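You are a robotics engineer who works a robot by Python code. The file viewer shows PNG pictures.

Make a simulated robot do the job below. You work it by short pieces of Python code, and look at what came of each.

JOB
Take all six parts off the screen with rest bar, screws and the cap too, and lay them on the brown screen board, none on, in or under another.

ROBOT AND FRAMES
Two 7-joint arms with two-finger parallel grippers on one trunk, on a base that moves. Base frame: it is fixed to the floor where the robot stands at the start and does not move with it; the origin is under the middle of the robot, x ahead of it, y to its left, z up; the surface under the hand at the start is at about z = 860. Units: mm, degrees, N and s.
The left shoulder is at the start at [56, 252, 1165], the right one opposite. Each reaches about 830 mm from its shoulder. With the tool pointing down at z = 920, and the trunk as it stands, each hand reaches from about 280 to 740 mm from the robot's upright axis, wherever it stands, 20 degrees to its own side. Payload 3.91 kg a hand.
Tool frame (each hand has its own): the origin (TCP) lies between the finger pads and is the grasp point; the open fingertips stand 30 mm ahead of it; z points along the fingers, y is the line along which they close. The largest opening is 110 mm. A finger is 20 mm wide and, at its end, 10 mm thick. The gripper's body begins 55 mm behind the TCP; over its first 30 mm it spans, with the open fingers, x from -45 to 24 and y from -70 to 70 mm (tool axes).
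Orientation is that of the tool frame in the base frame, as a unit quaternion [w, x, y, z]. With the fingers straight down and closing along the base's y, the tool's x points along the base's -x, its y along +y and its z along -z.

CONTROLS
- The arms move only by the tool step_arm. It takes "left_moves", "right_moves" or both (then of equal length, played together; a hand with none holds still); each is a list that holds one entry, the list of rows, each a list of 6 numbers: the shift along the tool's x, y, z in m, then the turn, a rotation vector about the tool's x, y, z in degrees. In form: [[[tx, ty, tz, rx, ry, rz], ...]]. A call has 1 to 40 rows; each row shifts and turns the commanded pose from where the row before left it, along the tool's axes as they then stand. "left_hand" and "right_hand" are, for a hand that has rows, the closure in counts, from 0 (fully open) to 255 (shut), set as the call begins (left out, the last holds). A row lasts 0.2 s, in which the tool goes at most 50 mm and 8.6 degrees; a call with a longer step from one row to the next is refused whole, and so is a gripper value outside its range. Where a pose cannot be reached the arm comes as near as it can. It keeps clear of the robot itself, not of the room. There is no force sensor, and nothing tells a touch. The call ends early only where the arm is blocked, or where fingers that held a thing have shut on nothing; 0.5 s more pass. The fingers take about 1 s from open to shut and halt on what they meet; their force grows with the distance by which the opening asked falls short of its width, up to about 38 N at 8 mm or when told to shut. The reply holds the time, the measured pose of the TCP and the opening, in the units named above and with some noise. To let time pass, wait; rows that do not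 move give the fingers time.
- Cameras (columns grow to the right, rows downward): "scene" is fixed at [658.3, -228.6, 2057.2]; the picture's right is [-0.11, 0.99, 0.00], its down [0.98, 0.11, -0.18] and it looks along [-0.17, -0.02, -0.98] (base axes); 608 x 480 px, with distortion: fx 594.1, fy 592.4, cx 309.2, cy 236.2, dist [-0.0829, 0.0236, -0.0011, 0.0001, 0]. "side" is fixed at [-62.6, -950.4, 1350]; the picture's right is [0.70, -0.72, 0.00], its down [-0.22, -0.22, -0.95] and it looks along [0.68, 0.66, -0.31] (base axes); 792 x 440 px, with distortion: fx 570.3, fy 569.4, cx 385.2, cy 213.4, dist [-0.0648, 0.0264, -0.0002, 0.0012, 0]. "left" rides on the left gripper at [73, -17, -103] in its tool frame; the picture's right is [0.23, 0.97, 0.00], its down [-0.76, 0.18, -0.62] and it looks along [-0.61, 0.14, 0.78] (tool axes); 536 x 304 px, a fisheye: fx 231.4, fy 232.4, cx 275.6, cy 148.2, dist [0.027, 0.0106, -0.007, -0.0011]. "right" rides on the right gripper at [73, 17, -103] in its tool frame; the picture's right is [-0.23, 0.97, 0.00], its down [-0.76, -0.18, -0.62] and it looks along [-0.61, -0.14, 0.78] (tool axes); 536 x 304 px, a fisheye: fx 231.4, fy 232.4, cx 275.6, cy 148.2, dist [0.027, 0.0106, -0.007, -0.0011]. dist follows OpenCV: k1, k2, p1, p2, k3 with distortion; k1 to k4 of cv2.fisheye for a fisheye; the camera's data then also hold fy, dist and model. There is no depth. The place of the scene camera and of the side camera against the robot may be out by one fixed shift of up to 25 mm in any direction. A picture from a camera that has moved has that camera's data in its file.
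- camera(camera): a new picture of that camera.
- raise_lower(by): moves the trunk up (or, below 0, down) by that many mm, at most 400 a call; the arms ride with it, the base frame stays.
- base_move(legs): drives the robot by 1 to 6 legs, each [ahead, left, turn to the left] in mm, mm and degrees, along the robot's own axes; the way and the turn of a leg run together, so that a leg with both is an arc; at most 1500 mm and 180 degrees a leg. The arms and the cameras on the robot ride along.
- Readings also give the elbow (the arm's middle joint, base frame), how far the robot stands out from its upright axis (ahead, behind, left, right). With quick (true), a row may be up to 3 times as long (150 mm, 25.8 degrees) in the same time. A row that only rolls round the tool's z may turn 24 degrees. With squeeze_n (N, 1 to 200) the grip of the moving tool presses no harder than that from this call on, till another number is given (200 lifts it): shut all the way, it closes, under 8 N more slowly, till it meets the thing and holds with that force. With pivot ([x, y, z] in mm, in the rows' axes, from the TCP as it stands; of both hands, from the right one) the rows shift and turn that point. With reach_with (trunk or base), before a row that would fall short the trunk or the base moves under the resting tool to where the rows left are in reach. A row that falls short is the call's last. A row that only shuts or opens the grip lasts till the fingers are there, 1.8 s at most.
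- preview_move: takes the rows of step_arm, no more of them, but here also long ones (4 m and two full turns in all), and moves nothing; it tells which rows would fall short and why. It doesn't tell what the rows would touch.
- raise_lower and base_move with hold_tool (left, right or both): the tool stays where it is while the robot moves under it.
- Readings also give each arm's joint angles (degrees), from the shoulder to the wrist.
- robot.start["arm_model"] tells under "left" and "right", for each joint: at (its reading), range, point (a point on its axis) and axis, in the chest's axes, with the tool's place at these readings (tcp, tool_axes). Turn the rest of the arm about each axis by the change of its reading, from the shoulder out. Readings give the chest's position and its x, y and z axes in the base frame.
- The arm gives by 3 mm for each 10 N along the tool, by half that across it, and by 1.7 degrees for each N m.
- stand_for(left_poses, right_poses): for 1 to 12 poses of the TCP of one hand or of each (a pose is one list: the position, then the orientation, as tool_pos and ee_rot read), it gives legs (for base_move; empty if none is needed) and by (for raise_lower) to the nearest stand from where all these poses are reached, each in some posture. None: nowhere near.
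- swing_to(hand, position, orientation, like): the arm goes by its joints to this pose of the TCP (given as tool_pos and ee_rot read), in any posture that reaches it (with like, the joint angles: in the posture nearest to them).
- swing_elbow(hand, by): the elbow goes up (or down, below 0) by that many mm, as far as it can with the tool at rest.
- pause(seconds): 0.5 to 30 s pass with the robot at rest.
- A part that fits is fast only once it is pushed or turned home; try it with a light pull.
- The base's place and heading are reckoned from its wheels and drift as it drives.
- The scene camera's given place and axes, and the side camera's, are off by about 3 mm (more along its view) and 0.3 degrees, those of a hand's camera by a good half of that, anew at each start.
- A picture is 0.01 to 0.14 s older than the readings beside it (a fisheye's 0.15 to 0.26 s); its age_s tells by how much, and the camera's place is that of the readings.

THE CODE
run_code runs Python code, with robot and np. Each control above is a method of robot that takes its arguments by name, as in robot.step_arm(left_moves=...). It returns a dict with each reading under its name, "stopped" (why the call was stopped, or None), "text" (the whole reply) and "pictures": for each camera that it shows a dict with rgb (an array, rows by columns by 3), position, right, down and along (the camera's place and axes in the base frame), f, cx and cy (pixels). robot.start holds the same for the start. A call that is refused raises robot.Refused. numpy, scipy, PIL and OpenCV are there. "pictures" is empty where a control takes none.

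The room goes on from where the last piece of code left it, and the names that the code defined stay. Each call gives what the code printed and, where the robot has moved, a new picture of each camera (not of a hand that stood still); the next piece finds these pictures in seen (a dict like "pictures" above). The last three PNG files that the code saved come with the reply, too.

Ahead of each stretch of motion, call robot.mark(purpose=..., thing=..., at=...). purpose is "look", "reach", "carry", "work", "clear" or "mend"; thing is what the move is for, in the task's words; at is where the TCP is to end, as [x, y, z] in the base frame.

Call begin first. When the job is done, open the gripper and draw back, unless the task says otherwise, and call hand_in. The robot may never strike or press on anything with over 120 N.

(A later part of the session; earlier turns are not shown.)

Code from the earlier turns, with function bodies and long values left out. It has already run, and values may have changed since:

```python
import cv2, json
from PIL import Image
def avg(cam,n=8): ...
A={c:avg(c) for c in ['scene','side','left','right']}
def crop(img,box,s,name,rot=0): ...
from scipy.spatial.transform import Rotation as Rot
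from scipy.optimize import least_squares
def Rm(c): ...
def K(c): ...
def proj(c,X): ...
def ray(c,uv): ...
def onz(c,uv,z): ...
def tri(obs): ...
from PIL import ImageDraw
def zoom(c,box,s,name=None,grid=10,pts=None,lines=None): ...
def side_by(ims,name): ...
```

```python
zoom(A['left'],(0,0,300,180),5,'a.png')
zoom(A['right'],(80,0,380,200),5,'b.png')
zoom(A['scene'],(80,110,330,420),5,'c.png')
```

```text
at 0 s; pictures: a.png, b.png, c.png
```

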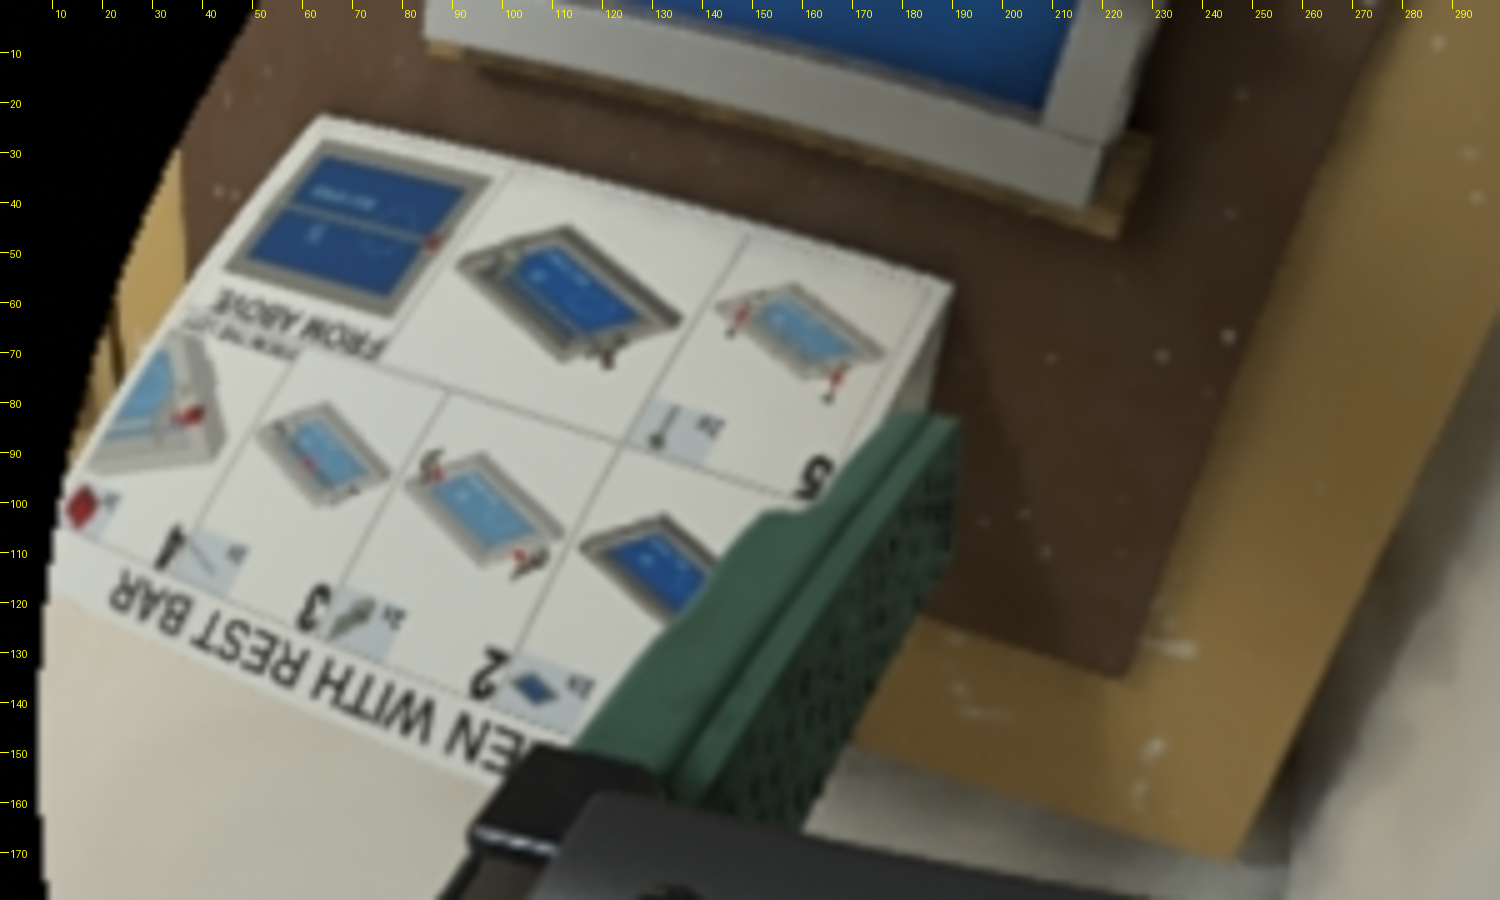

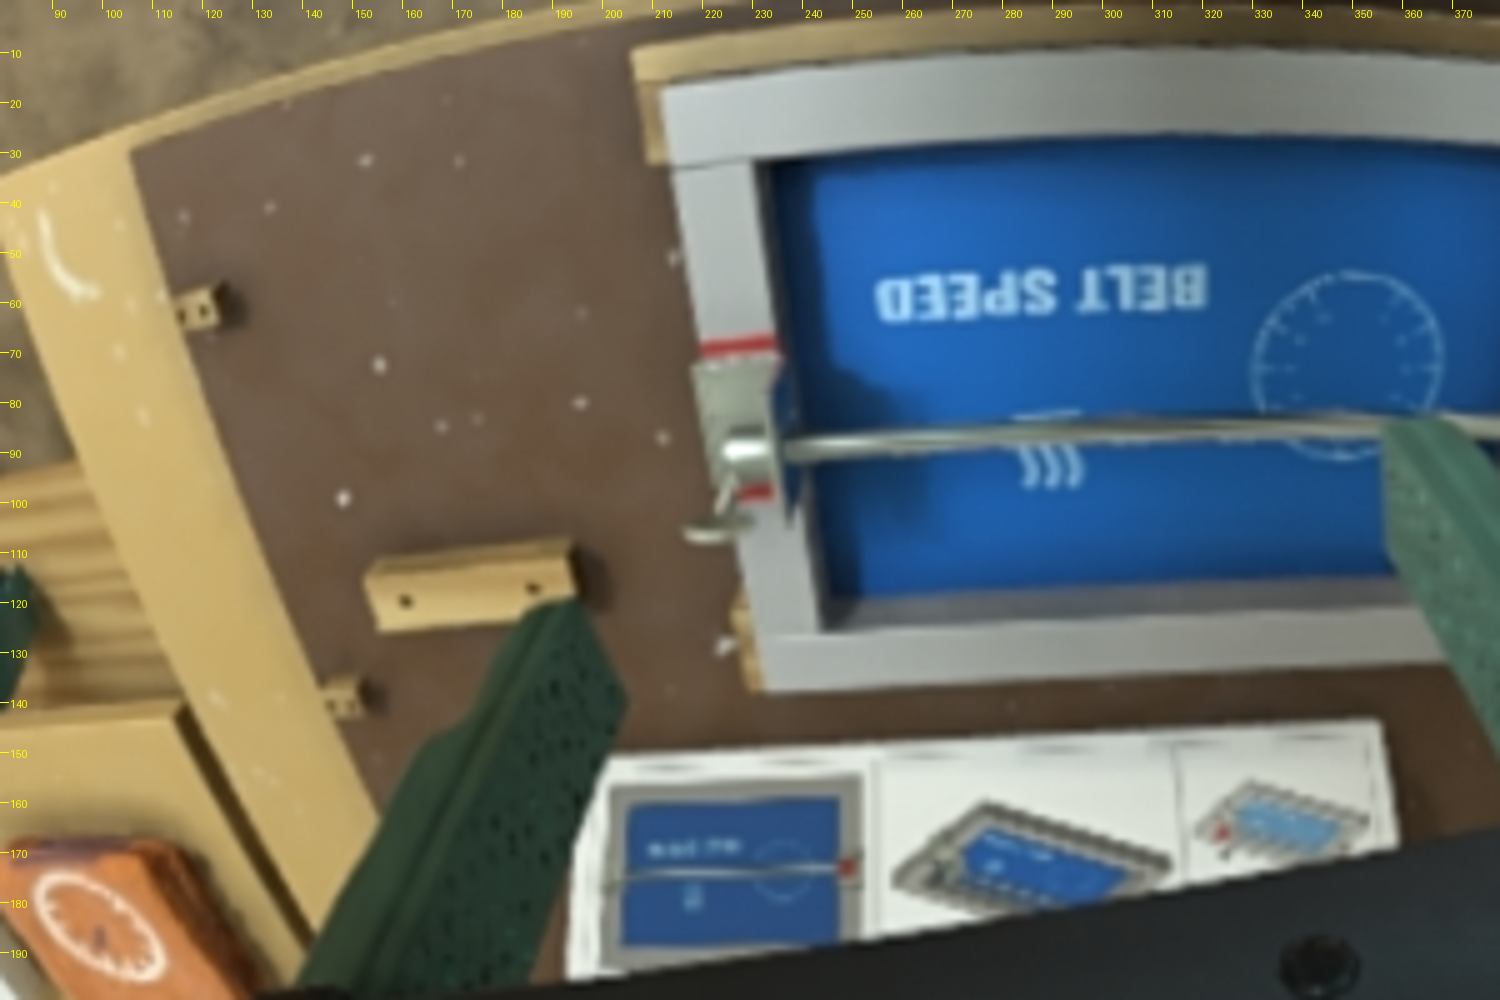

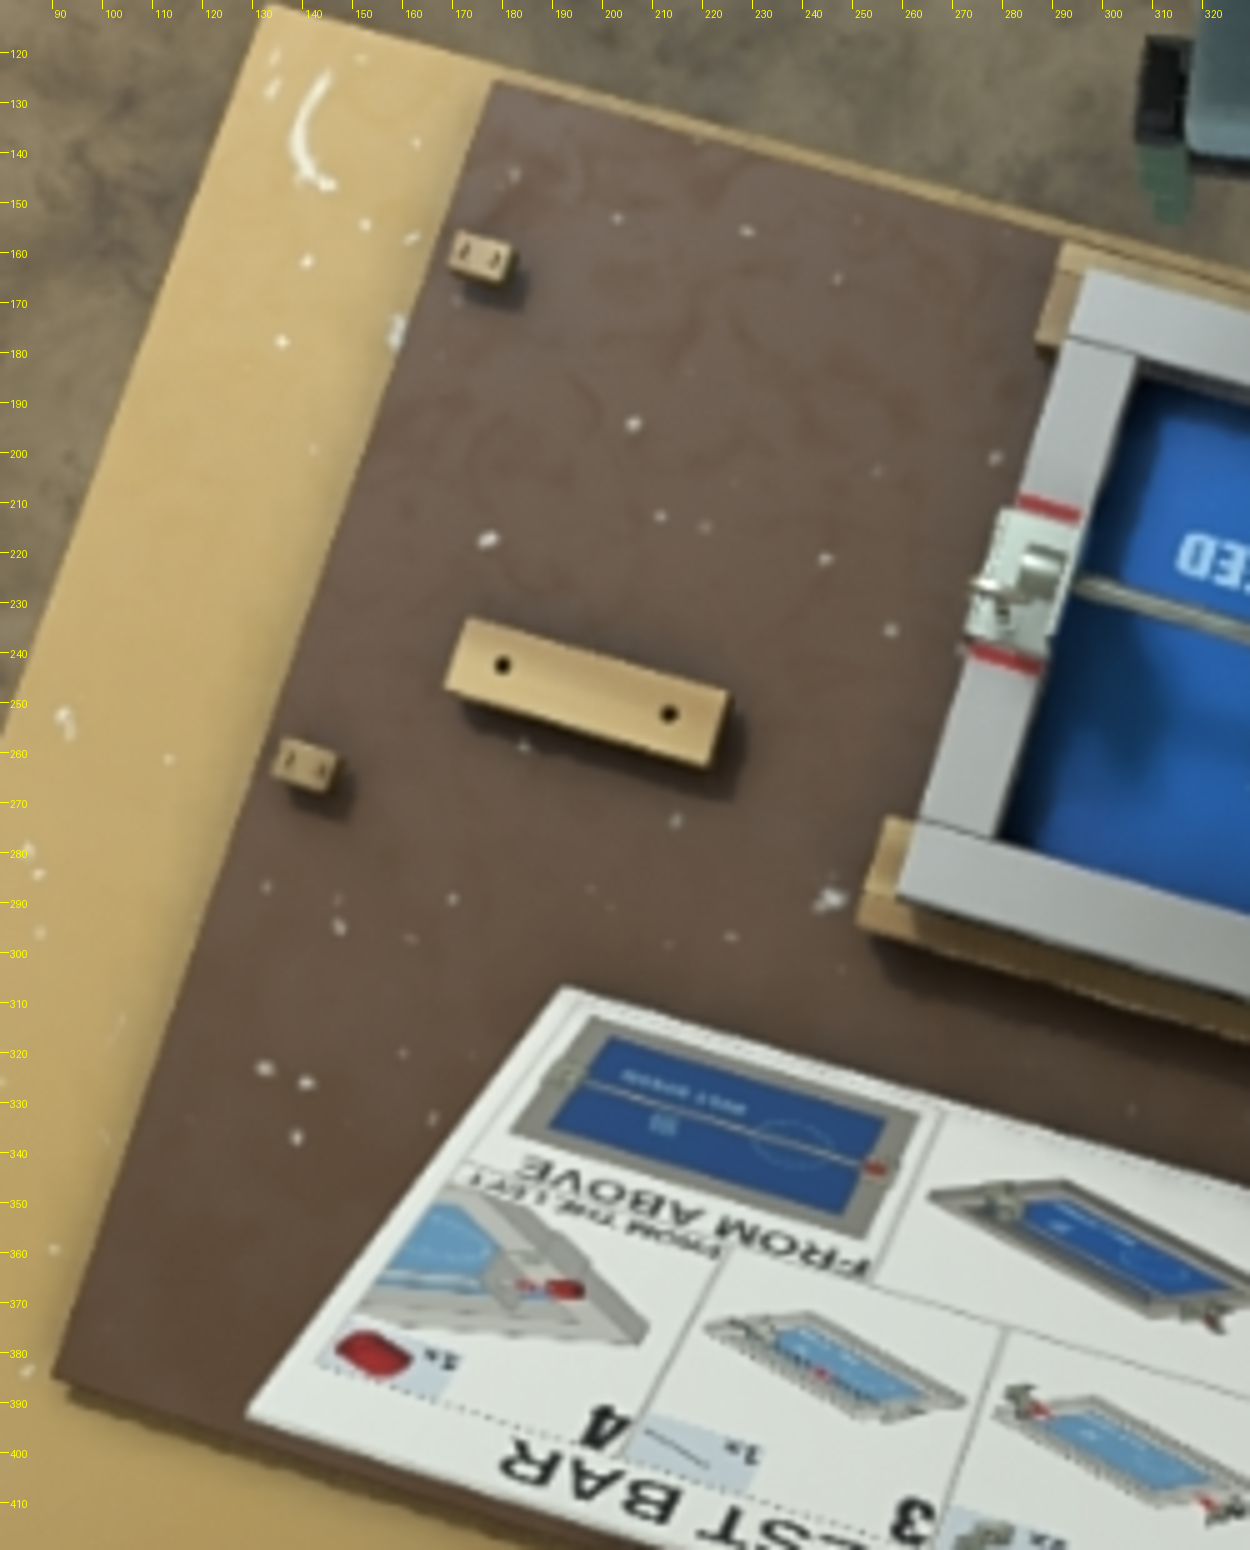

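```python
zoom(A['side'],(320,240,630,440),5,'a.png')
zoom(A['scene'],(330,190,608,480),5,'b.png')
zoom(A['side'],(140,0,300,160),6,'c.png')
```

```text
at 0 s; pictures: a.png, b.png, c.png
```

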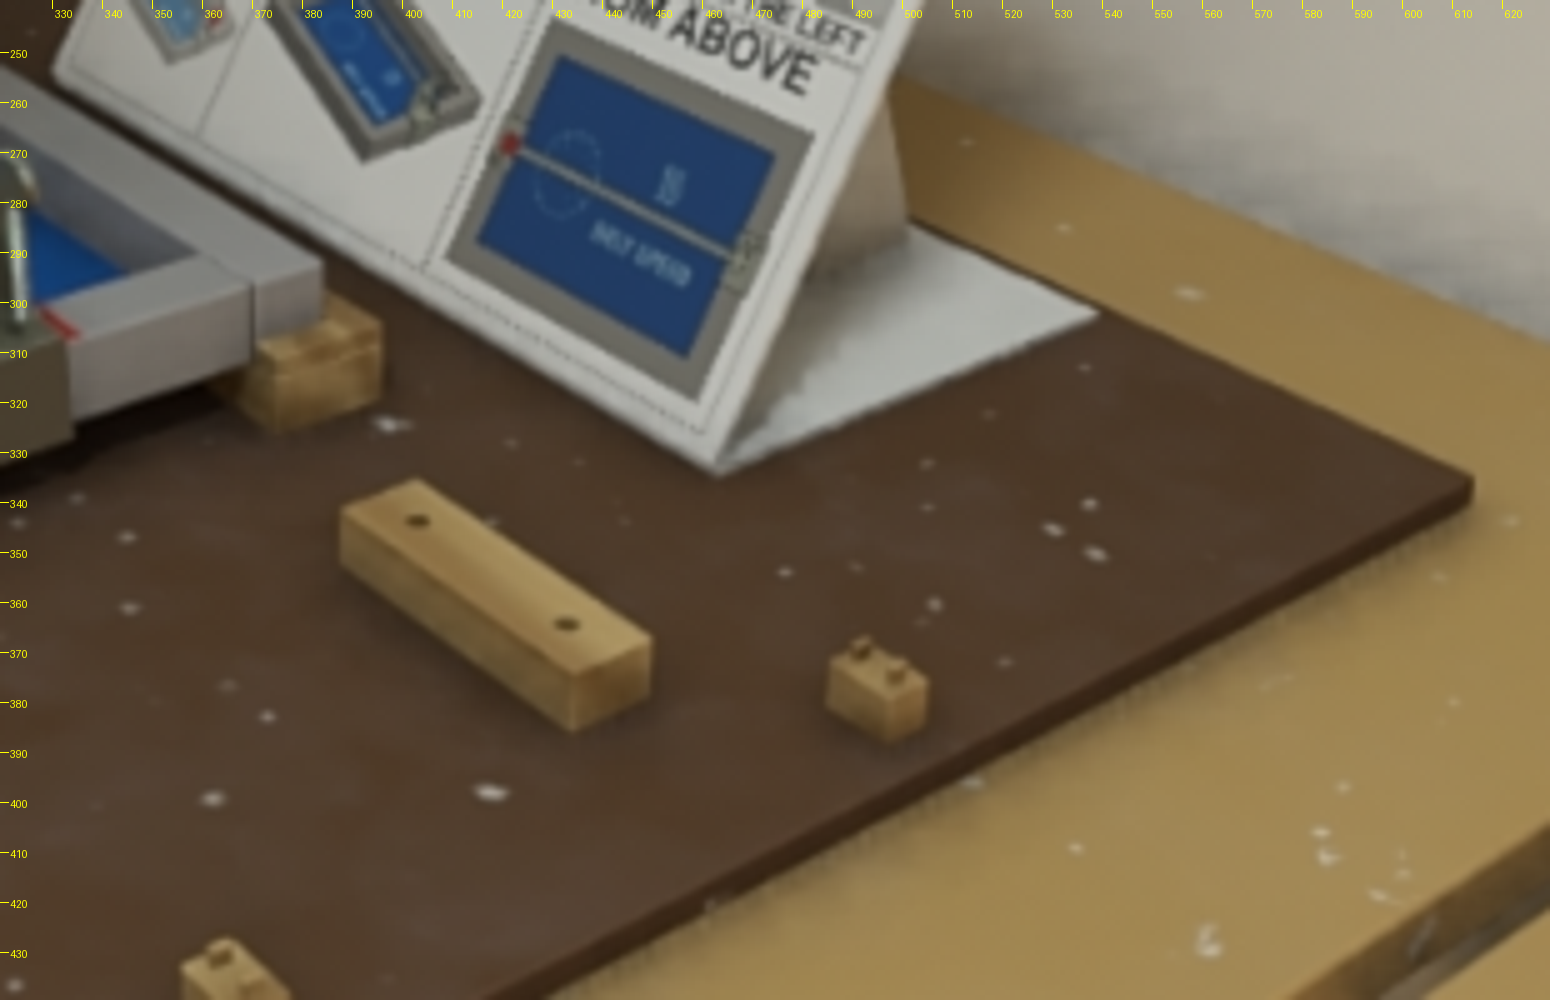

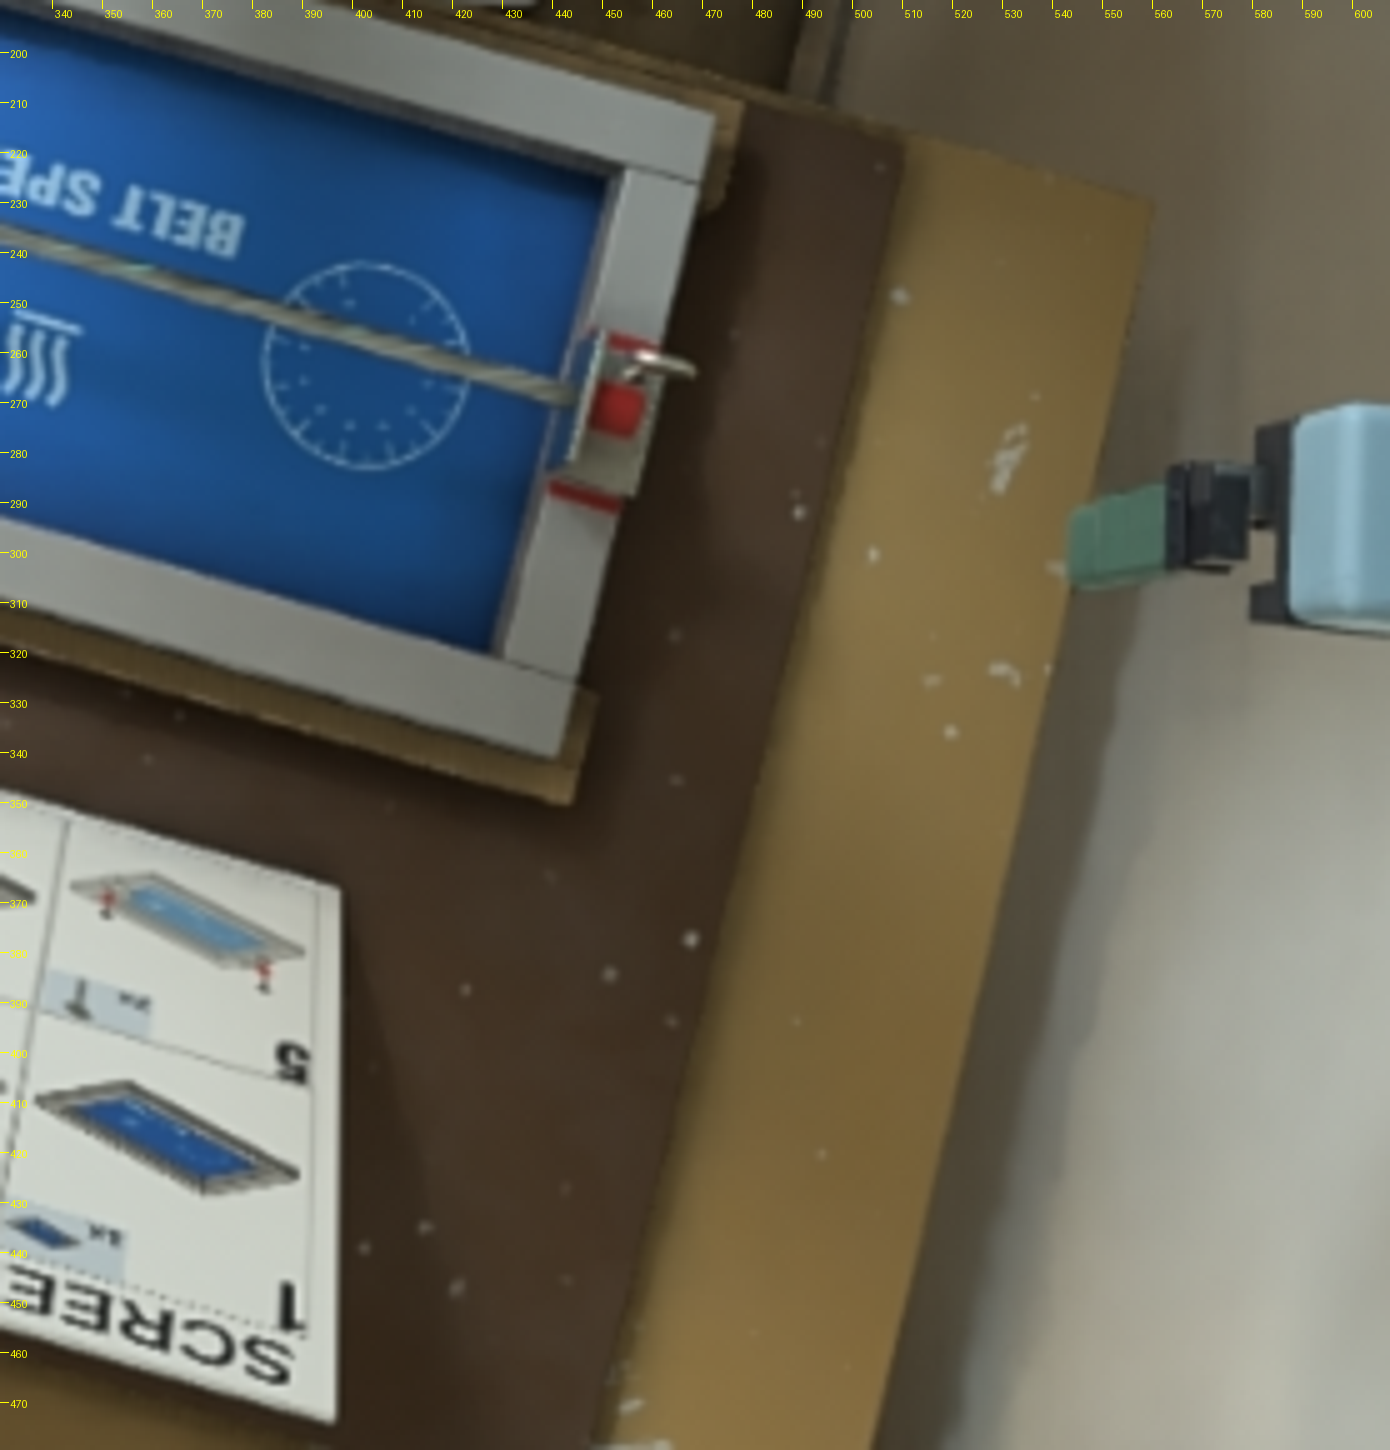

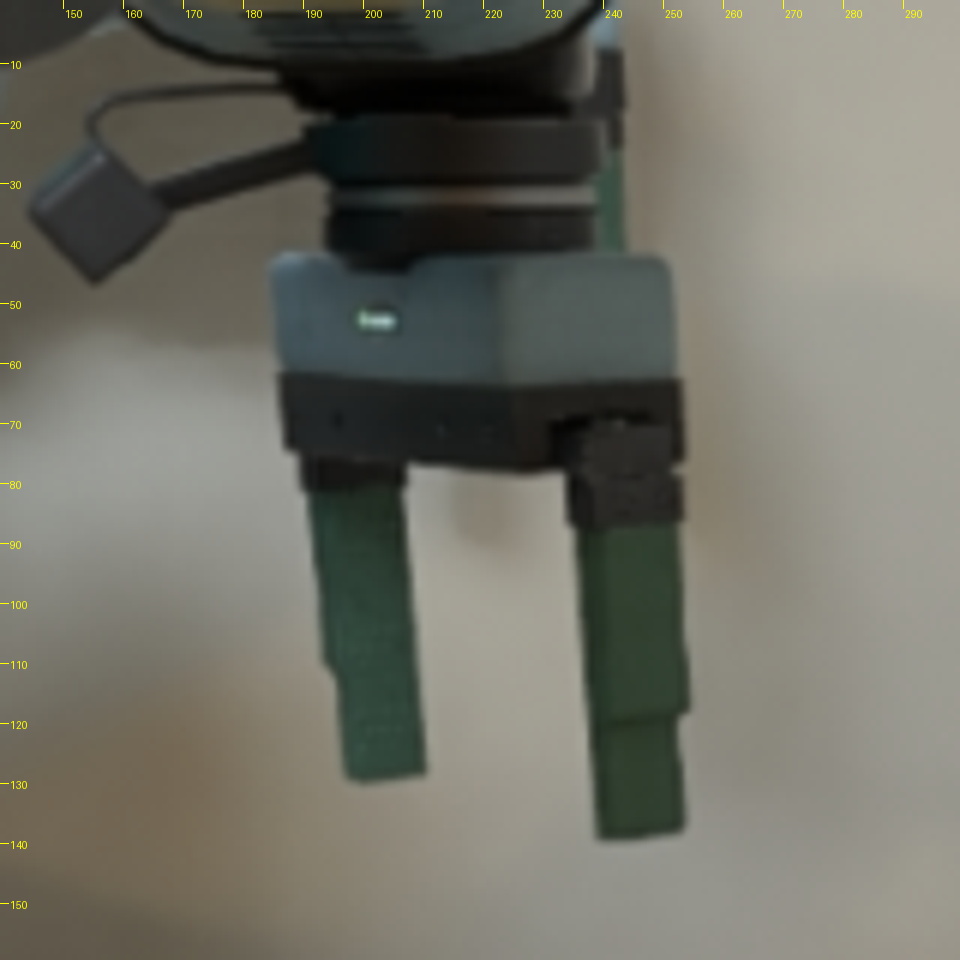

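```python
def px(b,s): return lambda x,y:np.array([b[0]+x/s-.5,b[1]+y/s-.5])
s1=px((240,150),6); r1=px((195,0),6); d1=px((150,210),6)
l2=px((0,0),5); r2=px((80,0),5); s2=px((80,110),5); d2=px((320,240),5); s3=px((330,190),5); d3=px((140,0),6)
OB={
'NRo':dict(scene=s1(343,82),right=r1(103,106),side=d1(545,768)),
'NLo':dict(scene=s1(1399,378),right=r1(1294,96),side=d1(115,301)),
'FRo':dict(scene=s1(117,829),right=r1(228,829),side=d1(1407,493),left=l2(423,37)),
'FLo':dict(scene=s1(1209,1149),side=d1(828,143),left=l2(1087,208)),
'NRi':dict(scene=s1(405,187),right=r1(214,193),side=d1(610,684)),
'NLi':dict(scene=s1(1291,441),right=r1(1198,183),side=d1(238,310)),
'FRi':dict(scene=s1(233,765),right=r1(293,759),side=d1(1260,484)),
'FLi':dict(scene=s1(1144,1028),side=d1(790,183),left=l2(1041,123)),
'circ':dict(scene=s1(979,679),right=r1(927,439),side=d1(621,391)),
'k1':dict(scene=s1(109,516),right=r1(105,525),side=d1(1173,824)),
'k2':dict(scene=s1(235,309),right=r1(118,308),side=d1(863,888)),
'k3':dict(scene=s1(37,837),right=r1(180,774),side=d1(1487,689)),
'k4':dict(scene=s2(487,540),right=r2(343,497),side=d2(490,792)),
'k5':dict(scene=s2(633,423),right=r2(379,364),side=d2(212,798)),
'k6':dict(scene=s2(825,558),right=r2(580,403),side=d2(129,608)),
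'k7':dict(scene=s2(660,516),right=r2(442,426),side=d2(267,716)),
'k8':dict(scene=s2(747,231),right=r2(365,160),side=d2(14,985)),
'k9':dict(scene=s2(617,218),right=r2(269,207)),
'k10':dict(scene=s3(691,938),left=l2(1228,336)),
'k11':dict(scene=s3(609,973),left=l2(1162,356)),
'k12':dict(scene=s3(465,989),left=l2(1051,358)),
'k13':dict(scene=s3(457,1287),left=l2(1046,551)),
'k14':dict(scene=s3(675,635),left=l2(1242,94)),
'k15':dict(scene=s3(798,512),right=r1(1349,446)),
't1':dict(scene=s3(873,553),left=l2(1438,41),right=r1(1403,455)),
't2':dict(scene=s3(950,731),left=l2(1476,197),right=r1(1454,589)),
't3':dict(scene=s3(899,295),right=r1(1428,197)),
'h1':dict(scene=s2(502,665),right=r2(405,600),side=d2(567,624)),
'h2':dict(scene=s2(669,713),right=r2(533,588),side=d2(418,521)),
'sred':dict(scene=s2(875,1167),right=r2(846,867),side=d2(510,144),left=l2(433,242)),
'sBL':dict(scene=s3(341,887),right=r2(1380,719),side=d2(50,72),left=l2(955,286)),
}
KN=[('side',d3(686,830),[395.4,-260.1,1202.6]),('side',d3(596,839),[375.4,-250.1,1202.6]),('side',d3(427,774),[395.4,-140.1,1202.6]),('side',d3(343,778),[375.4,-130.1,1202.6])]
def adj(c,p):
    d=dict(c); d['position']=np.array(c['position'])+p[:3]; R=Rot.from_rotvec(np.radians(p[3:6])).as_matrix()
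    for k in('right','down','along'): d[k]=R@np.array(c[k])
    return d
names=list(OB); cams=['scene','side','right','left']
X0=np.array([tri([(A[c],uv) for c,uv in OB[n].items()])[0] for n in names])
def res(p):
    C={c:adj(A[c],p[6*i:6*i+6]) for i,c in enumerate(cams)}; X=p[26:].reshape(-1,3); r=[]
    for n,x in zip(names,X):
        for c,uv in OB[n].items(): r+=list((proj(C[c],x)[0]-uv)/.35)
        if n[0]=='k': r.append((x[2]-p[24])/.3)
        if n[0] in 'NF': r.append((x[2]-p[25])/.3)
    for c,uv,x in KN: r+=list((proj(C[c],x)[0]-uv)/1.)
    r+=list(p[0:3]/14)+list(p[3:6]/.3)+list(p[6:9]/14)+list(p[9:12]/.3)+list(p[12:15]/1.5)+list(p[15:18]/.2)+list(p[18:21]/1.5)+list(p[21:24]/.2)
    return np.array(r)
sol=least_squares(res,np.r_[np.zeros(24),860,910,X0.ravel()],loss='soft_l1')
p=sol.x
np.set_printoptions(precision=2,suppress=True)
print(p[:24].reshape(4,6),p[24:26],sol.cost)
C={c:adj(A[c],p[6*i:6*i+6]) for i,c in enumerate(cams)}
XP=dict(zip(names,p[26:].reshape(-1,3)))
for n in names: print(n,XP[n],{c:np.round(proj(C[c],XP[n])[0]-uv,1).tolist() for c,uv in OB[n].items()})
for c,uv,x in KN: print(proj(C[c],x)[0]-uv)
PFIX={'scene':p[0:6].copy(),'side':p[6:12].copy()}
```

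```text
[[11.08 -1.89 -9.65  0.06 -0.04 -0.07]
 [17.87  3.86  1.79  0.01 -0.02  0.11]
 [-1.08  0.92  2.91  0.14  0.14 -0.  ]
 [-0.81  0.15 -0.36  0.19  0.19 -0.13]] [872.97 923.98] 147.94800674541196
NRo [ 327.5  -291.9   923.93] {'scene': [0.7, -0.2], 'right': [-0.2, 0.1], 'side': [0.2, -0.0]}
NLo [387.46  59.44 924.01] {'scene': [0.3, -0.1], 'right': [-0.3, 0.3], 'side': [-0.0, 0.1]}
FRo [ 580.4  -335.75  924.06] {'scene': [-0.3, 0.1], 'right': [0.2, 0.1], 'side': [-0.1, 0.2], 'left': [0.1, -0.2]}
FLo [640.83  16.62 923.84] {'scene': [0.2, -0.3], 'side': [-0.0, -0.3], 'left': [-0.4, 0.3]}
NRi [ 361.54 -268.26  924.02] {'scene': [0.3, 0.2], 'right': [-0.2, -0.3], 'side': [0.2, 0.0]}
NLi [412.64  24.91 923.95] {'scene': [-0.1, -0.0], 'right': [0.1, 0.1], 'side': [-0.1, -0.0]}
FRi [ 555.87 -301.8   924.07] {'scene': [-0.3, 0.1], 'right': [0.5, -0.4], 'side': [0.1, 0.1]}
FLi [606.12  -7.4  923.92] {'scene': [-0.1, 0.0], 'side': [-0.2, -0.2], 'left': [-0.0, 0.1]}
circ [496.74 -64.81 896.71] {'scene': [0.1, -0.3], 'right': [0.1, 0.2], 'side': [0.2, 0.1]}
k1 [ 472.07 -355.98  873.01] {'scene': [0.0, 0.1], 'right': [-0.0, -0.0], 'side': [0.0, 0.1]}
k2 [ 396.35 -322.88  873.04] {'scene': [-0.0, 0.0], 'right': [0.1, -0.2], 'side': [0.1, 0.1]}
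k3 [ 581.95 -365.93  873.01] {'scene': [-0.0, 0.1], 'right': [0.0, -0.2], 'side': [0.0, 0.0]}
k4 [ 453.4  -523.57  872.98] {'scene': [0.2, -0.2], 'right': [0.0, 0.1], 'side': [0.1, 0.0]}
k5 [ 398.69 -471.56  873.04] {'scene': [0.1, 0.0], 'right': [0.0, -0.0], 'side': [0.1, 0.1]}
k6 [ 445.63 -386.22  872.98] {'scene': [0.1, 0.0], 'right': [-0.0, -0.2], 'side': [0.1, -0.0]}
k7 [ 435.95 -455.08  872.96] {'scene': [0.1, 0.0], 'right': [-0.1, -0.1], 'side': [0.1, -0.1]}
k8 [ 312.59 -438.79  872.57] {'scene': [-0.9, 0.1], 'right': [-0.4, 0.3], 'side': [-26.0, -18.8]}
k9 [ 312.89 -491.22  872.98] {'scene': [0.0, 0.1], 'right': [-0.0, -0.1]}
k10 [704.47  85.21 872.99] {'scene': [-0.1, 0.1], 'left': [0.1, -0.1]}
k11 [721.18  54.38 872.98] {'scene': [-0.0, 0.1], 'left': [0.0, -0.1]}
k12 [732.89  -1.2  872.98] {'scene': [-0.1, -0.1], 'left': [0.1, 0.1]}
k13 [845.42   5.81 872.97] {'scene': [-0.1, -0.1], 'left': [0.2, 0.2]}
k14 [587.24  70.12 872.97] {'scene': [-0.0, -0.0], 'left': [0.0, 0.1]}
k15 [533.2  115.92 872.97] {'scene': [0.0, -0.0], 'right': [-0.0, 0.0]}
t1 [545.23 150.65 861.67] {'scene': [-0.0, 0.0], 'left': [-0.1, 0.0], 'right': [0.1, -0.1]}
t2 [612.92 186.47 861.2 ] {'scene': [-0.0, 0.0], 'left': [0.0, -0.1], 'right': [0.0, 0.0]}
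t3 [438.85 154.88 862.32] {'scene': [-0.0, 0.0], 'right': [0.0, -0.0]}
h1 [ 506.81 -505.26  892.77] {'scene': [0.0, -0.0], 'right': [-0.0, 0.2], 'side': [-0.1, 0.1]}
h2 [ 518.43 -436.75  892.82] {'scene': [-0.1, 0.1], 'right': [-0.0, 0.1], 'side': [-0.1, 0.0]}
sred [ 684.03 -329.86  933.05] {'scene': [-0.1, 0.1], 'right': [0.1, 0.0], 'side': [-0.1, 0.0], 'left': [-0.0, -0.1]}
sBL [699.36 -53.24 877.57] {'scene': [0.1, 0.1], 'right': [0.0, 0.2], 'side': [0.0, 0.1], 'left': [-0.0, -0.6]}
[0.06 0.15]
[-1.05 -0.31]
[ 0.17 -0.3 ]
[-0.69 -0.08]
at 0 s; pictures: none, as the robot has not moved
```

```python
del OB['k8']['side']
sol=least_squares(res,p,loss='soft_l1'); p=sol.x
print(p[:24].reshape(4,6),p[24:26],sol.cost)
C={c:adj(A[c],p[6*i:6*i+6]) for i,c in enumerate(cams)}
XP=dict(zip(names,p[26:].reshape(-1,3)))
PFIX={'scene':p[0:6].copy(),'side':p[6:12].copy()}
O=np.mean([XP[n] for n in names if n[0] in 'NF'],0); O[2]=0
dl=sum(XP[a]-XP[b] for a,b in [('NLo','NRo'),('FLo','FRo'),('NLi','NRi'),('FLi','FRi')])
da=sum(XP[a]-XP[b] for a,b in [('FRo','NRo'),('FLo','NLo'),('FRi','NRi'),('FLi','NLi')])
print(O,np.degrees(np.arctan2(-dl[0],dl[1])),np.degrees(np.arctan2(da[1],da[0])))
YAW=-9.75
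RL=Rot.from_euler('z',YAW,degrees=True).as_matrix()
W=lambda *q: (np.array(q[0] if len(q)==1 else q,float))@RL.T+O
Lc=lambda X:(np.array(X,float)-O)@RL
np.set_printoptions(precision=1,suppress=True)
for n in names:
    if n[0] not in 'kt': print(n,Lc(XP[n]))
dL=px((210,210),12); dR=lambda x,y:px((285,262),12)(x-600,y)
sR=px((262,200),14); sL=lambda x,y:px((430,245),14)(x-700,y)
rR=px((205,58),14); rL=lambda x,y:px((375,55),14)(x-700,y)
def T(n,**o):
    X,e=tri([(C[c],uv) for c,uv in o.items()]); print(n,Lc(X),e); return X
T('Rscrew head',side=dR(1050,165),scene=sR(247,392),right=rR(260,668))
T('Lscrew head',side=dL(170,160),scene=sL(1167,250),right=rL(1210,412))
T('Rscrew foot',side=dR(1067,507),scene=sR(262,470))
T('Lscrew foot',scene=sL(1050,283),right=rL(1035,240))
T('R plate top near',side=dR(690,255),right=rR(397,295),scene=sR(487,205))
T('R plate top far',right=rR(447,660),scene=sR(393,520))
T('L plate top near',side=dL(165,250),right=rL(1048,305),scene=sL(987,155))
T('L plate top far',side=dL(466,195),right=rL(975,665),scene=sL(897,523))
T('R clamp outer top near',side=dR(833,658),right=rR(183,210),scene=sR(255,158))
T('R clamp outer top far',side=dR(1180,548),scene=sR(152,510))
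T('L clamp outer top far',scene=sL(1078,622),right=rL(1065,515))
T('L clamp outer top near',scene=sL(1168,265),right=rL(1128,190))
T('rod head end',side=dR(940,373),scene=sR(305,340),right=rR(280,462))
T('rod L at plate',side=dL(328,320),scene=sL(915,345),right=rL(975,430))
T('cap c',scene=sL(1030,378),right=rL(1082,435))
print('board',Lc(onz(C['scene'],s2(493,80),873)),Lc(onz(C['scene'],s2(51,1377),873)),Lc(onz(C['scene'],s3(905,142),873)),Lc(onz(C['left'],l2(1127,680),873)))
T('block',scene=s2(467,618),side=d2(573,673)); T('block',scene=s2(445,686),side=d2(652,636)); T('block',scene=s2(708,767),side=d2(417,479)); T('block',scene=s2(729,692),side=d2(340,509))
T('rest far',scene=s2(306,765),side=d2(879,668),right=r2(343,703)); T('rest near',scene=s2(481,255),side=d2(236,975),right=r2(194,313))
T('sheet TR',scene=s2(245,1413),side=px((320,120),5)(1082,232)); T('sheet TL',scene=s3(336,1422),side=px((320,120),5)(328,50)); T('sheet BR',scene=s2(563,986),side=d2(715,470))
```

```text
[[10.72 -1.65 -9.94  0.06 -0.05 -0.08]
 [18.83  4.42  0.63  0.04 -0.09  0.16]
 [-1.16  0.95  3.02  0.15  0.09 -0.01]
 [-0.83  0.15 -0.32  0.18  0.17 -0.14]] [873.78 924.51] 17.92025352473246
[ 484.19 -137.95    0.  ] -9.73739138901379 -9.656859875592966
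NRo [-128.1 -178.2  924.4]
NLo [-128.5  178.1  924.5]
FRo [ 128.3 -178.4  924.6]
FLo [128.2 178.9 924.4]
NRi [ -98.6 -149.1  924.5]
NLi [-97.9 148.4 924.5]
FRi [  98.4 -149.1  924.6]
FLi [ 98.1 149.3 924.5]
circ [  0.1  74.3 897.3]
h1 [  84.5 -357.8  893.4]
h2 [  84.4 -288.4  893.5]
sred [ 229.3 -155.   933.8]
sBL [197.6 119.9 878.5]
Rscrew head [  16.2 -168.7  982.1] [array([ 0.1, -0.3]), array([0. , 0.3]), array([-0.2, -0.5])]
Lscrew head [-14.8 169.8 980.6] [array([ 0. , -0.5]), array([-0.4,  0.6]), array([ 0.1, -0.9])]
Rscrew foot [  16.7 -168.9  931.8] [array([0.2, 0. ]), array([ 0.1, -0.1])]
Lscrew foot [-17.4 166.9 931.2] [array([ 0.2, -0.1]), array([-0.2,  0.1])]
R plate top near [ -23.2 -146.1  969.4] [array([1.3, 0.8]), array([0.4, 1.2]), array([ 1. , -1.7])]
R plate top far [  24.6 -147.1  969.6] [array([0.2, 0. ]), array([-0.2, -0.1])]
L plate top near [-24.1 146.7 972.6] [array([ 0.6, -0.1]), array([-0.1, -0.2]), array([ 0.4, -0.3])]
L plate top far [ 27.5 146.7 972.2] [array([ 0.1, -0.4]), array([-0.2, -0.6]), array([0. , 0.3])]
R clamp outer top near [ -25.6 -182.5  928.7] [array([ 0.4, -0. ]), array([-0.1, -0.1]), array([ 0.2, -0.1])]
R clamp outer top far [  25.9 -182.1  928.6] [array([0.1, 0. ]), array([ 0., -0.])]
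L clamp outer top far [ 26.2 182.1 929.4] [array([ 0.2, -0.1]), array([-0.2,  0.1])]
L clamp outer top near [-24.8 182.3 928.5] [array([ 0.1, -0.1]), array([-0.1,  0.1])]
rod head end [   0.9 -166.9  955.4] [array([ 0.9, -0.1]), array([-0.1, -0.7]), array([ 0.7, -0.2])]
rod L at plate [  1.  147.4 955.4] [array([-0.3, -0.4]), array([0.5, 0.4]), array([-0.9, -0.3])]
cap c [  0.5 162.5 959.7] [array([ 0.8, -0.3]), array([-0.7,  0.3])]
board [-152.1 -446.1  873. ] [ 401.4 -445.6  873. ] [-154.1  266.2  873. ] [398.4 268.3 873. ]
block [  70.4 -377.2  893.3] [array([ 0., -0.]), array([ 0.1, -0. ])]
block [  99.3 -377.   894. ] [array([-0.2,  0.1]), array([-0.3,  0. ])]
block [ 100.4 -267.2  892.6] [array([-0.1,  0.1]), array([-0.1,  0. ])]
block [  69.7 -268.3  893.1] [array([-0.1,  0.1]), array([-0.2,  0. ])]
rest far [ 144.5 -421.6  889.1] [array([-0.2,  0. ]), array([-0.5,  0.2]), array([0. , 0.1])]
rest near [ -73.6 -421.3  889.9] [array([-0.3,  0.3]), array([-0.4, -0.1]), array([-0. , -0.2])]
sheet TR [ 348.2 -298.4 1135.9] [array([ 0.2, -0.1]), array([ 0.2, -0.1])]
sheet TL [ 348.5  120.1 1136.8] [array([ 0.4, -0.3]), array([ 0.3, -0. ])]
sheet BR [ 198.5 -298.7  877. ] [array([-0.2,  0.1]), array([-0.2,  0. ])]
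at 0 s; pictures: none, as the robot has not moved
```

```python
def q2R(q): return Rot.from_quat([q[1],q[2],q[3],q[0]]).as_matrix()
def R2q(R):
    q=Rot.from_matrix(R).as_quat(); return [float(q[3]),float(q[0]),float(q[1]),float(q[2])]
R0=np.diag([-1.,1,-1])
Rz=lambda a:Rot.from_euler('z',a,degrees=True).as_matrix()
Ry=lambda a:Rot.from_euler('y',a,degrees=True).as_matrix()
Rx=lambda a:Rot.from_euler('x',a,degrees=True).as_matrix()
def ori(psi,tilt=0): return Rz(psi+YAW)@R0@Ry(tilt)   # psi in the screen's axes
def fk(q,st,hand='right'):
    m=robot.start['arm_model'][hand]; R=np.eye(3); t=np.zeros(3); pts=[]
    for i in range(7):
        pt=np.array(m['point'][i]); pts.append(R@pt+t)
        ax=np.array(m['axis'][i]); Ri=Rot.from_rotvec(ax/np.linalg.norm(ax)*np.radians(q[i]-m['at'][i])).as_matrix()
        t=R@(pt-Ri@pt)+t; R=R@Ri
    Cx=np.array(st['chest axes']).T; c=np.array(st['chest position'])
    return Cx@(R@np.array(m['tcp'])+t)+c, Cx@R@np.array(m['tool_axes']).T, np.array(pts)@Cx.T+c
ST=robot.start
a_,b_,c_=fk(ST['right_joint angles'],ST); print(a_,b_,c_)
def ik(pos,R,q0,st,hand='right'):
    rg=np.array(robot.start['arm_model'][hand]['range']).copy(); rg[6]=[-900,900]
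    def f(q):
        a,b,_=fk(q,st,hand); return np.r_[a-pos,300*Rot.from_matrix(b.T@R).as_rotvec(),.01*(q-q0)[:6]]
    s=least_squares(f,np.clip(q0,rg[:,0]+.01,rg[:,1]-.01),bounds=(rg[:,0],rg[:,1])); return s.x,np.linalg.norm(s.fun[:6])
# state vector: a,l,z,psi,tilt
def pose(s): return W(s[:3]),ori(s[3],s[4])
def rows_from(p0,Ra,poses):
    rows=[]
    for p1,Rb in poses:
        rows.append([float(v) for v in np.r_[Ra.T@(p1-p0)/1000,np.degrees(Rot.from_matrix(Ra.T@Rb).as_rotvec())]]); p0,Ra=p1,Rb
    return rows
s0=np.r_[Lc(ST['right_tool_pos']),-YAW,0]; print(s0)
s1_=np.array([16.5,-168.7,1045,-270,0])
S=np.linspace(s0,s1_,35)[1:]
q=np.array(ST['right_joint angles'])
for s in S[::4].tolist()+[s1_]:
    q,e=ik(*pose(np.array(s)),q,ST); print(q,round(e,2),fk(q,ST)[2][3])
r=robot.preview_move(right_moves=[rows_from(*pose(s0),[pose(s) for s in S])]); print(r['text'])
print('wall',Lc(onz(C['scene'],(489,200),0)),Lc(onz(C['scene'],(521,66),0)))
```

```text
[ 386.  -194.9 1231.7] [[-1.  0. -0.]
 [ 0.  1. -0.]
 [ 0. -0. -1.]] [[  56.8 -181.7 1165.7]
 [  56.8 -251.7 1165.7]
 [  84.9 -307.3 1243.7]
 [ 173.7 -418.5 1430.6]
 [ 252.3 -353.5 1443.9]
 [ 386.2 -194.7 1421.7]
 [ 386.1 -194.8 1366.7]]
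[ -87.7  -73.1 1232.6    9.8    0. ]
[   3.9  145.7   47.   109.4  -38.    83.5 -122.1] 0.0 [ 174.5 -421.1 1428.6]
[  2.3 144.2  44.7 110.9 -40.8  81.  -90.2] 0.0 [ 180.5 -429.1 1420.4]
[  0.6 142.9  42.4 111.8 -43.6  78.7 -58.4] 0.0 [ 186.9 -436.3 1412. ]
[ -1.2 141.7  40.2 112.4 -46.3  76.3 -26.6] 0.0 [ 193.5 -442.8 1403.3]
[ -3.2 140.7  37.9 112.5 -49.   74.    5.1] 0.0 [ 200.5 -448.4 1394.4]
[ -5.4 139.8  35.8 112.2 -51.5  71.7  36.6] 0.0 [ 207.8 -453.3 1385.3]
[ -7.7 139.   33.8 111.4 -53.8  69.5  68.1] 0.0 [ 215.5 -457.4 1375.9]
[-10.3 138.4  32.  110.2 -55.9  67.2  99.4] 0.0 [ 223.5 -460.8 1366.1]
[-13.  137.9  30.4 108.6 -57.7  65.  130.5] 0.0 [ 231.9 -463.4 1355.9]
[-13.7 137.8  30.1 108.2 -58.1  64.4 138.3] 0.0 [ 234.  -464.  1353.3]
every row is in reach
wall [-457.7  419.1    0. ] [-998.8  421.2   -0. ]
at 0 s; pictures: scene, side
```

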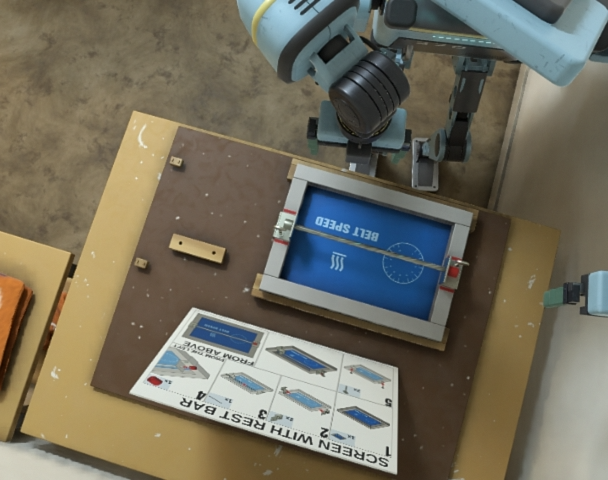

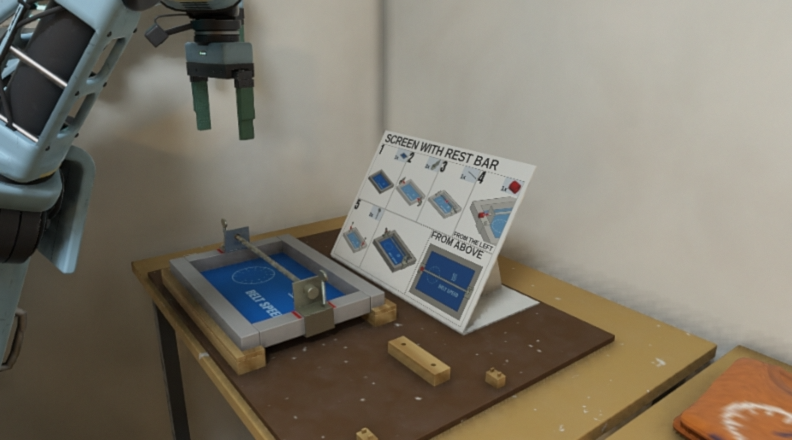

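```python
CUR=s0.copy(); LOG=[]; SHOTS=[]
def cnt(w): return int(round(255*(1-w/110)))
def path(wps,v=30,w=8,ease=True,start=None,blend=0,roll=22):
    P=np.array([CUR if start is None else start]+[np.array(x,float) for x in wps])
    def cost(a,b):
        d=np.linalg.norm(b[:3]-a[:3]); pure=d<1e-6 and abs(b[4]-a[4])<1e-6 and abs(a[4])<1e-6
        return max(d/v,np.hypot(b[3]-a[3],b[4]-a[4])/(roll if pure else w),1e-6)
    T=np.r_[0,np.cumsum([cost(P[i],P[i+1]) for i in range(len(P)-1)])]
    at=lambda t:np.array([np.interp(t,T,P[:,k]) for k in range(5)])
    n=int(np.ceil(T[-1]+(1 if ease else 0)-1e-6)); n=max(n,1); wt=np.ones(n)
    if ease and n>2: wt[0]=wt[-1]=.5
    ts=np.cumsum(wt)/wt.sum()*T[-1]; out=[]
    for t in ts:
        b=min(blend,t,T[-1]-t)
        out.append(np.mean([at(t+x) for x in np.linspace(-b,b,9)],0) if b>1e-6 else at(t))
    return out
def meas(r):
    R=RL.T@q2R(r['right_ee_rot']); return Lc(r['right_tool_pos']),R
def report(r):
    pm,R=meas(r); e=np.degrees(Rot.from_matrix(R@(RL.T@pose(CUR)[1]).T).as_rotvec())
    print('t',r['time'],'cmd',CUR,'meas',pm,'rot err',e,'w',r['right_gripper_width'],'stop',r['stopped']); print('   q',r['right_joint angles'],'elbow',r['right_elbow'])
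def run(S,grip=None,sq=None,quiet=False,**kw):
    global CUR,ST
    rows=rows_from(*pose(CUR),[pose(s) for s in S])
    rows=[[0. if abs(x)<1e-7 else x for x in r] for r in rows]
    if grip is not None: kw['right_hand']=grip
    if sq is not None: kw['squeeze_n']=sq
    r=robot.step_arm(right_moves=[rows],**kw); CUR=np.array(S[-1],float); ST=r; LOG.append((CUR.copy(),{k:v for k,v in r.items() if k!='pictures'}))
    if not quiet or r['stopped']: report(r)
    if r['stopped']: print(r['text']); raise RuntimeError('stopped')
    return r
def go(wps,grip=None,sq=None,quiet=False,**kw): return run(path(wps,**kw),grip,sq,quiet)
def prev(wps,**kw):
    S=path(wps,**kw); st=kw.get('start',CUR)
    print(len(S),robot.preview_move(right_moves=[rows_from(*pose(st),[pose(s) for s in S])])['text'])
def mark(pu,th,s): robot.mark(purpose=pu,thing=th,at=[float(x) for x in W(np.array(s[:3],float))])
def shot(n=6):
    L=[robot.camera(camera='right')['pictures']['right'] for _ in range(n)]
    d=dict(L[-1]); d['rgb']=np.clip(np.mean([l['rgb'].astype(float) for l in L],0)+.5,0,255).astype(np.uint8)
    for k in('position','right','down','along'): d[k]=np.mean([l[k] for l in L],0)
    d['sd']=np.std([l['position'] for l in L],0); d['cmd']=CUR.copy()
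    SHOTS.append(d); return d
def fixed(c,n=6): return adj(avg(c,n),PFIX[c])
mark('reach','right screw',[16.5,-168.7,1003])
r=go([[-20,-135,1135,-125,0]],grip=cnt(30)); print(r['text']); h1=shot()
r=go([[16.5,-168.7,1045,-270,0]]); h2=shot(); print(h2['sd'])
zoom(h1,(0,0,536,304),3,'a.png',grid=20); zoom(h2,(0,0,536,304),3,'b.png',grid=20)
```

```text
t 4.1 cmd [ -20. -135. 1135. -125.    0.] meas [ -20.3 -134.8 1135.7] rot err [-0.1  0.1 -0.2] w 29.7 stop None
   q [-7.7, 136.8, 42.1, 109.8, -53.3, 78.0, 0.0] elbow [212.1, -463.7, 1373.3]
time: 4.1
left_tool_pos: [583.8, 131.2, 1318.1]
left_ee_rot: [0.001, 0.0, 1.0, 0.0]
left_gripper_width: 110.1
left_joint angles: [152.0, -1.7, -118.3, 21.6, 130.7, -115.3, 22.9]
left_elbow: [326.3, 214.6, 1356.2]
right_tool_pos: [441.4, -267.4, 1135.7]
right_ee_rot: [0.0, 0.924, 0.383, -0.001]
right_gripper_width: 29.7
right_joint angles: [-7.7, 136.8, 42.1, 109.8, -53.3, 78.0, 0.0]
right_elbow: [212.1, -463.7, 1373.3]
right joints allow a turn about the tool's z of: [180.0, -180.0]
trunk travel left (down, up): [-426.0, 88.0]
robot x, y, heading: [-0.5, 1.7, 0.3]
stands out: [633.0, 280.0, 316.0, 545.0]
chest position: [37.9, -0.1, 1172.8]
chest axes: [[0.9137, 0.0, -0.4063], [0.0, 1.0, 0.0], [0.4063, 0.0, 0.9137]]
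t 8.6 cmd [  16.5 -168.7 1045.  -270.     0. ] meas [  16.3 -168.8 1046.5] rot err [-0.   0.2 -0.2] w 29.7 stop None
   q [-15.8, 135.4, 33.9, 108.1, -60.7, 67.2, 139.9] elbow [232.9, -473.9, 1341.9]
[0. 0. 0.]
at 9 s; pictures: scene, right, side, a.png, b.png
```

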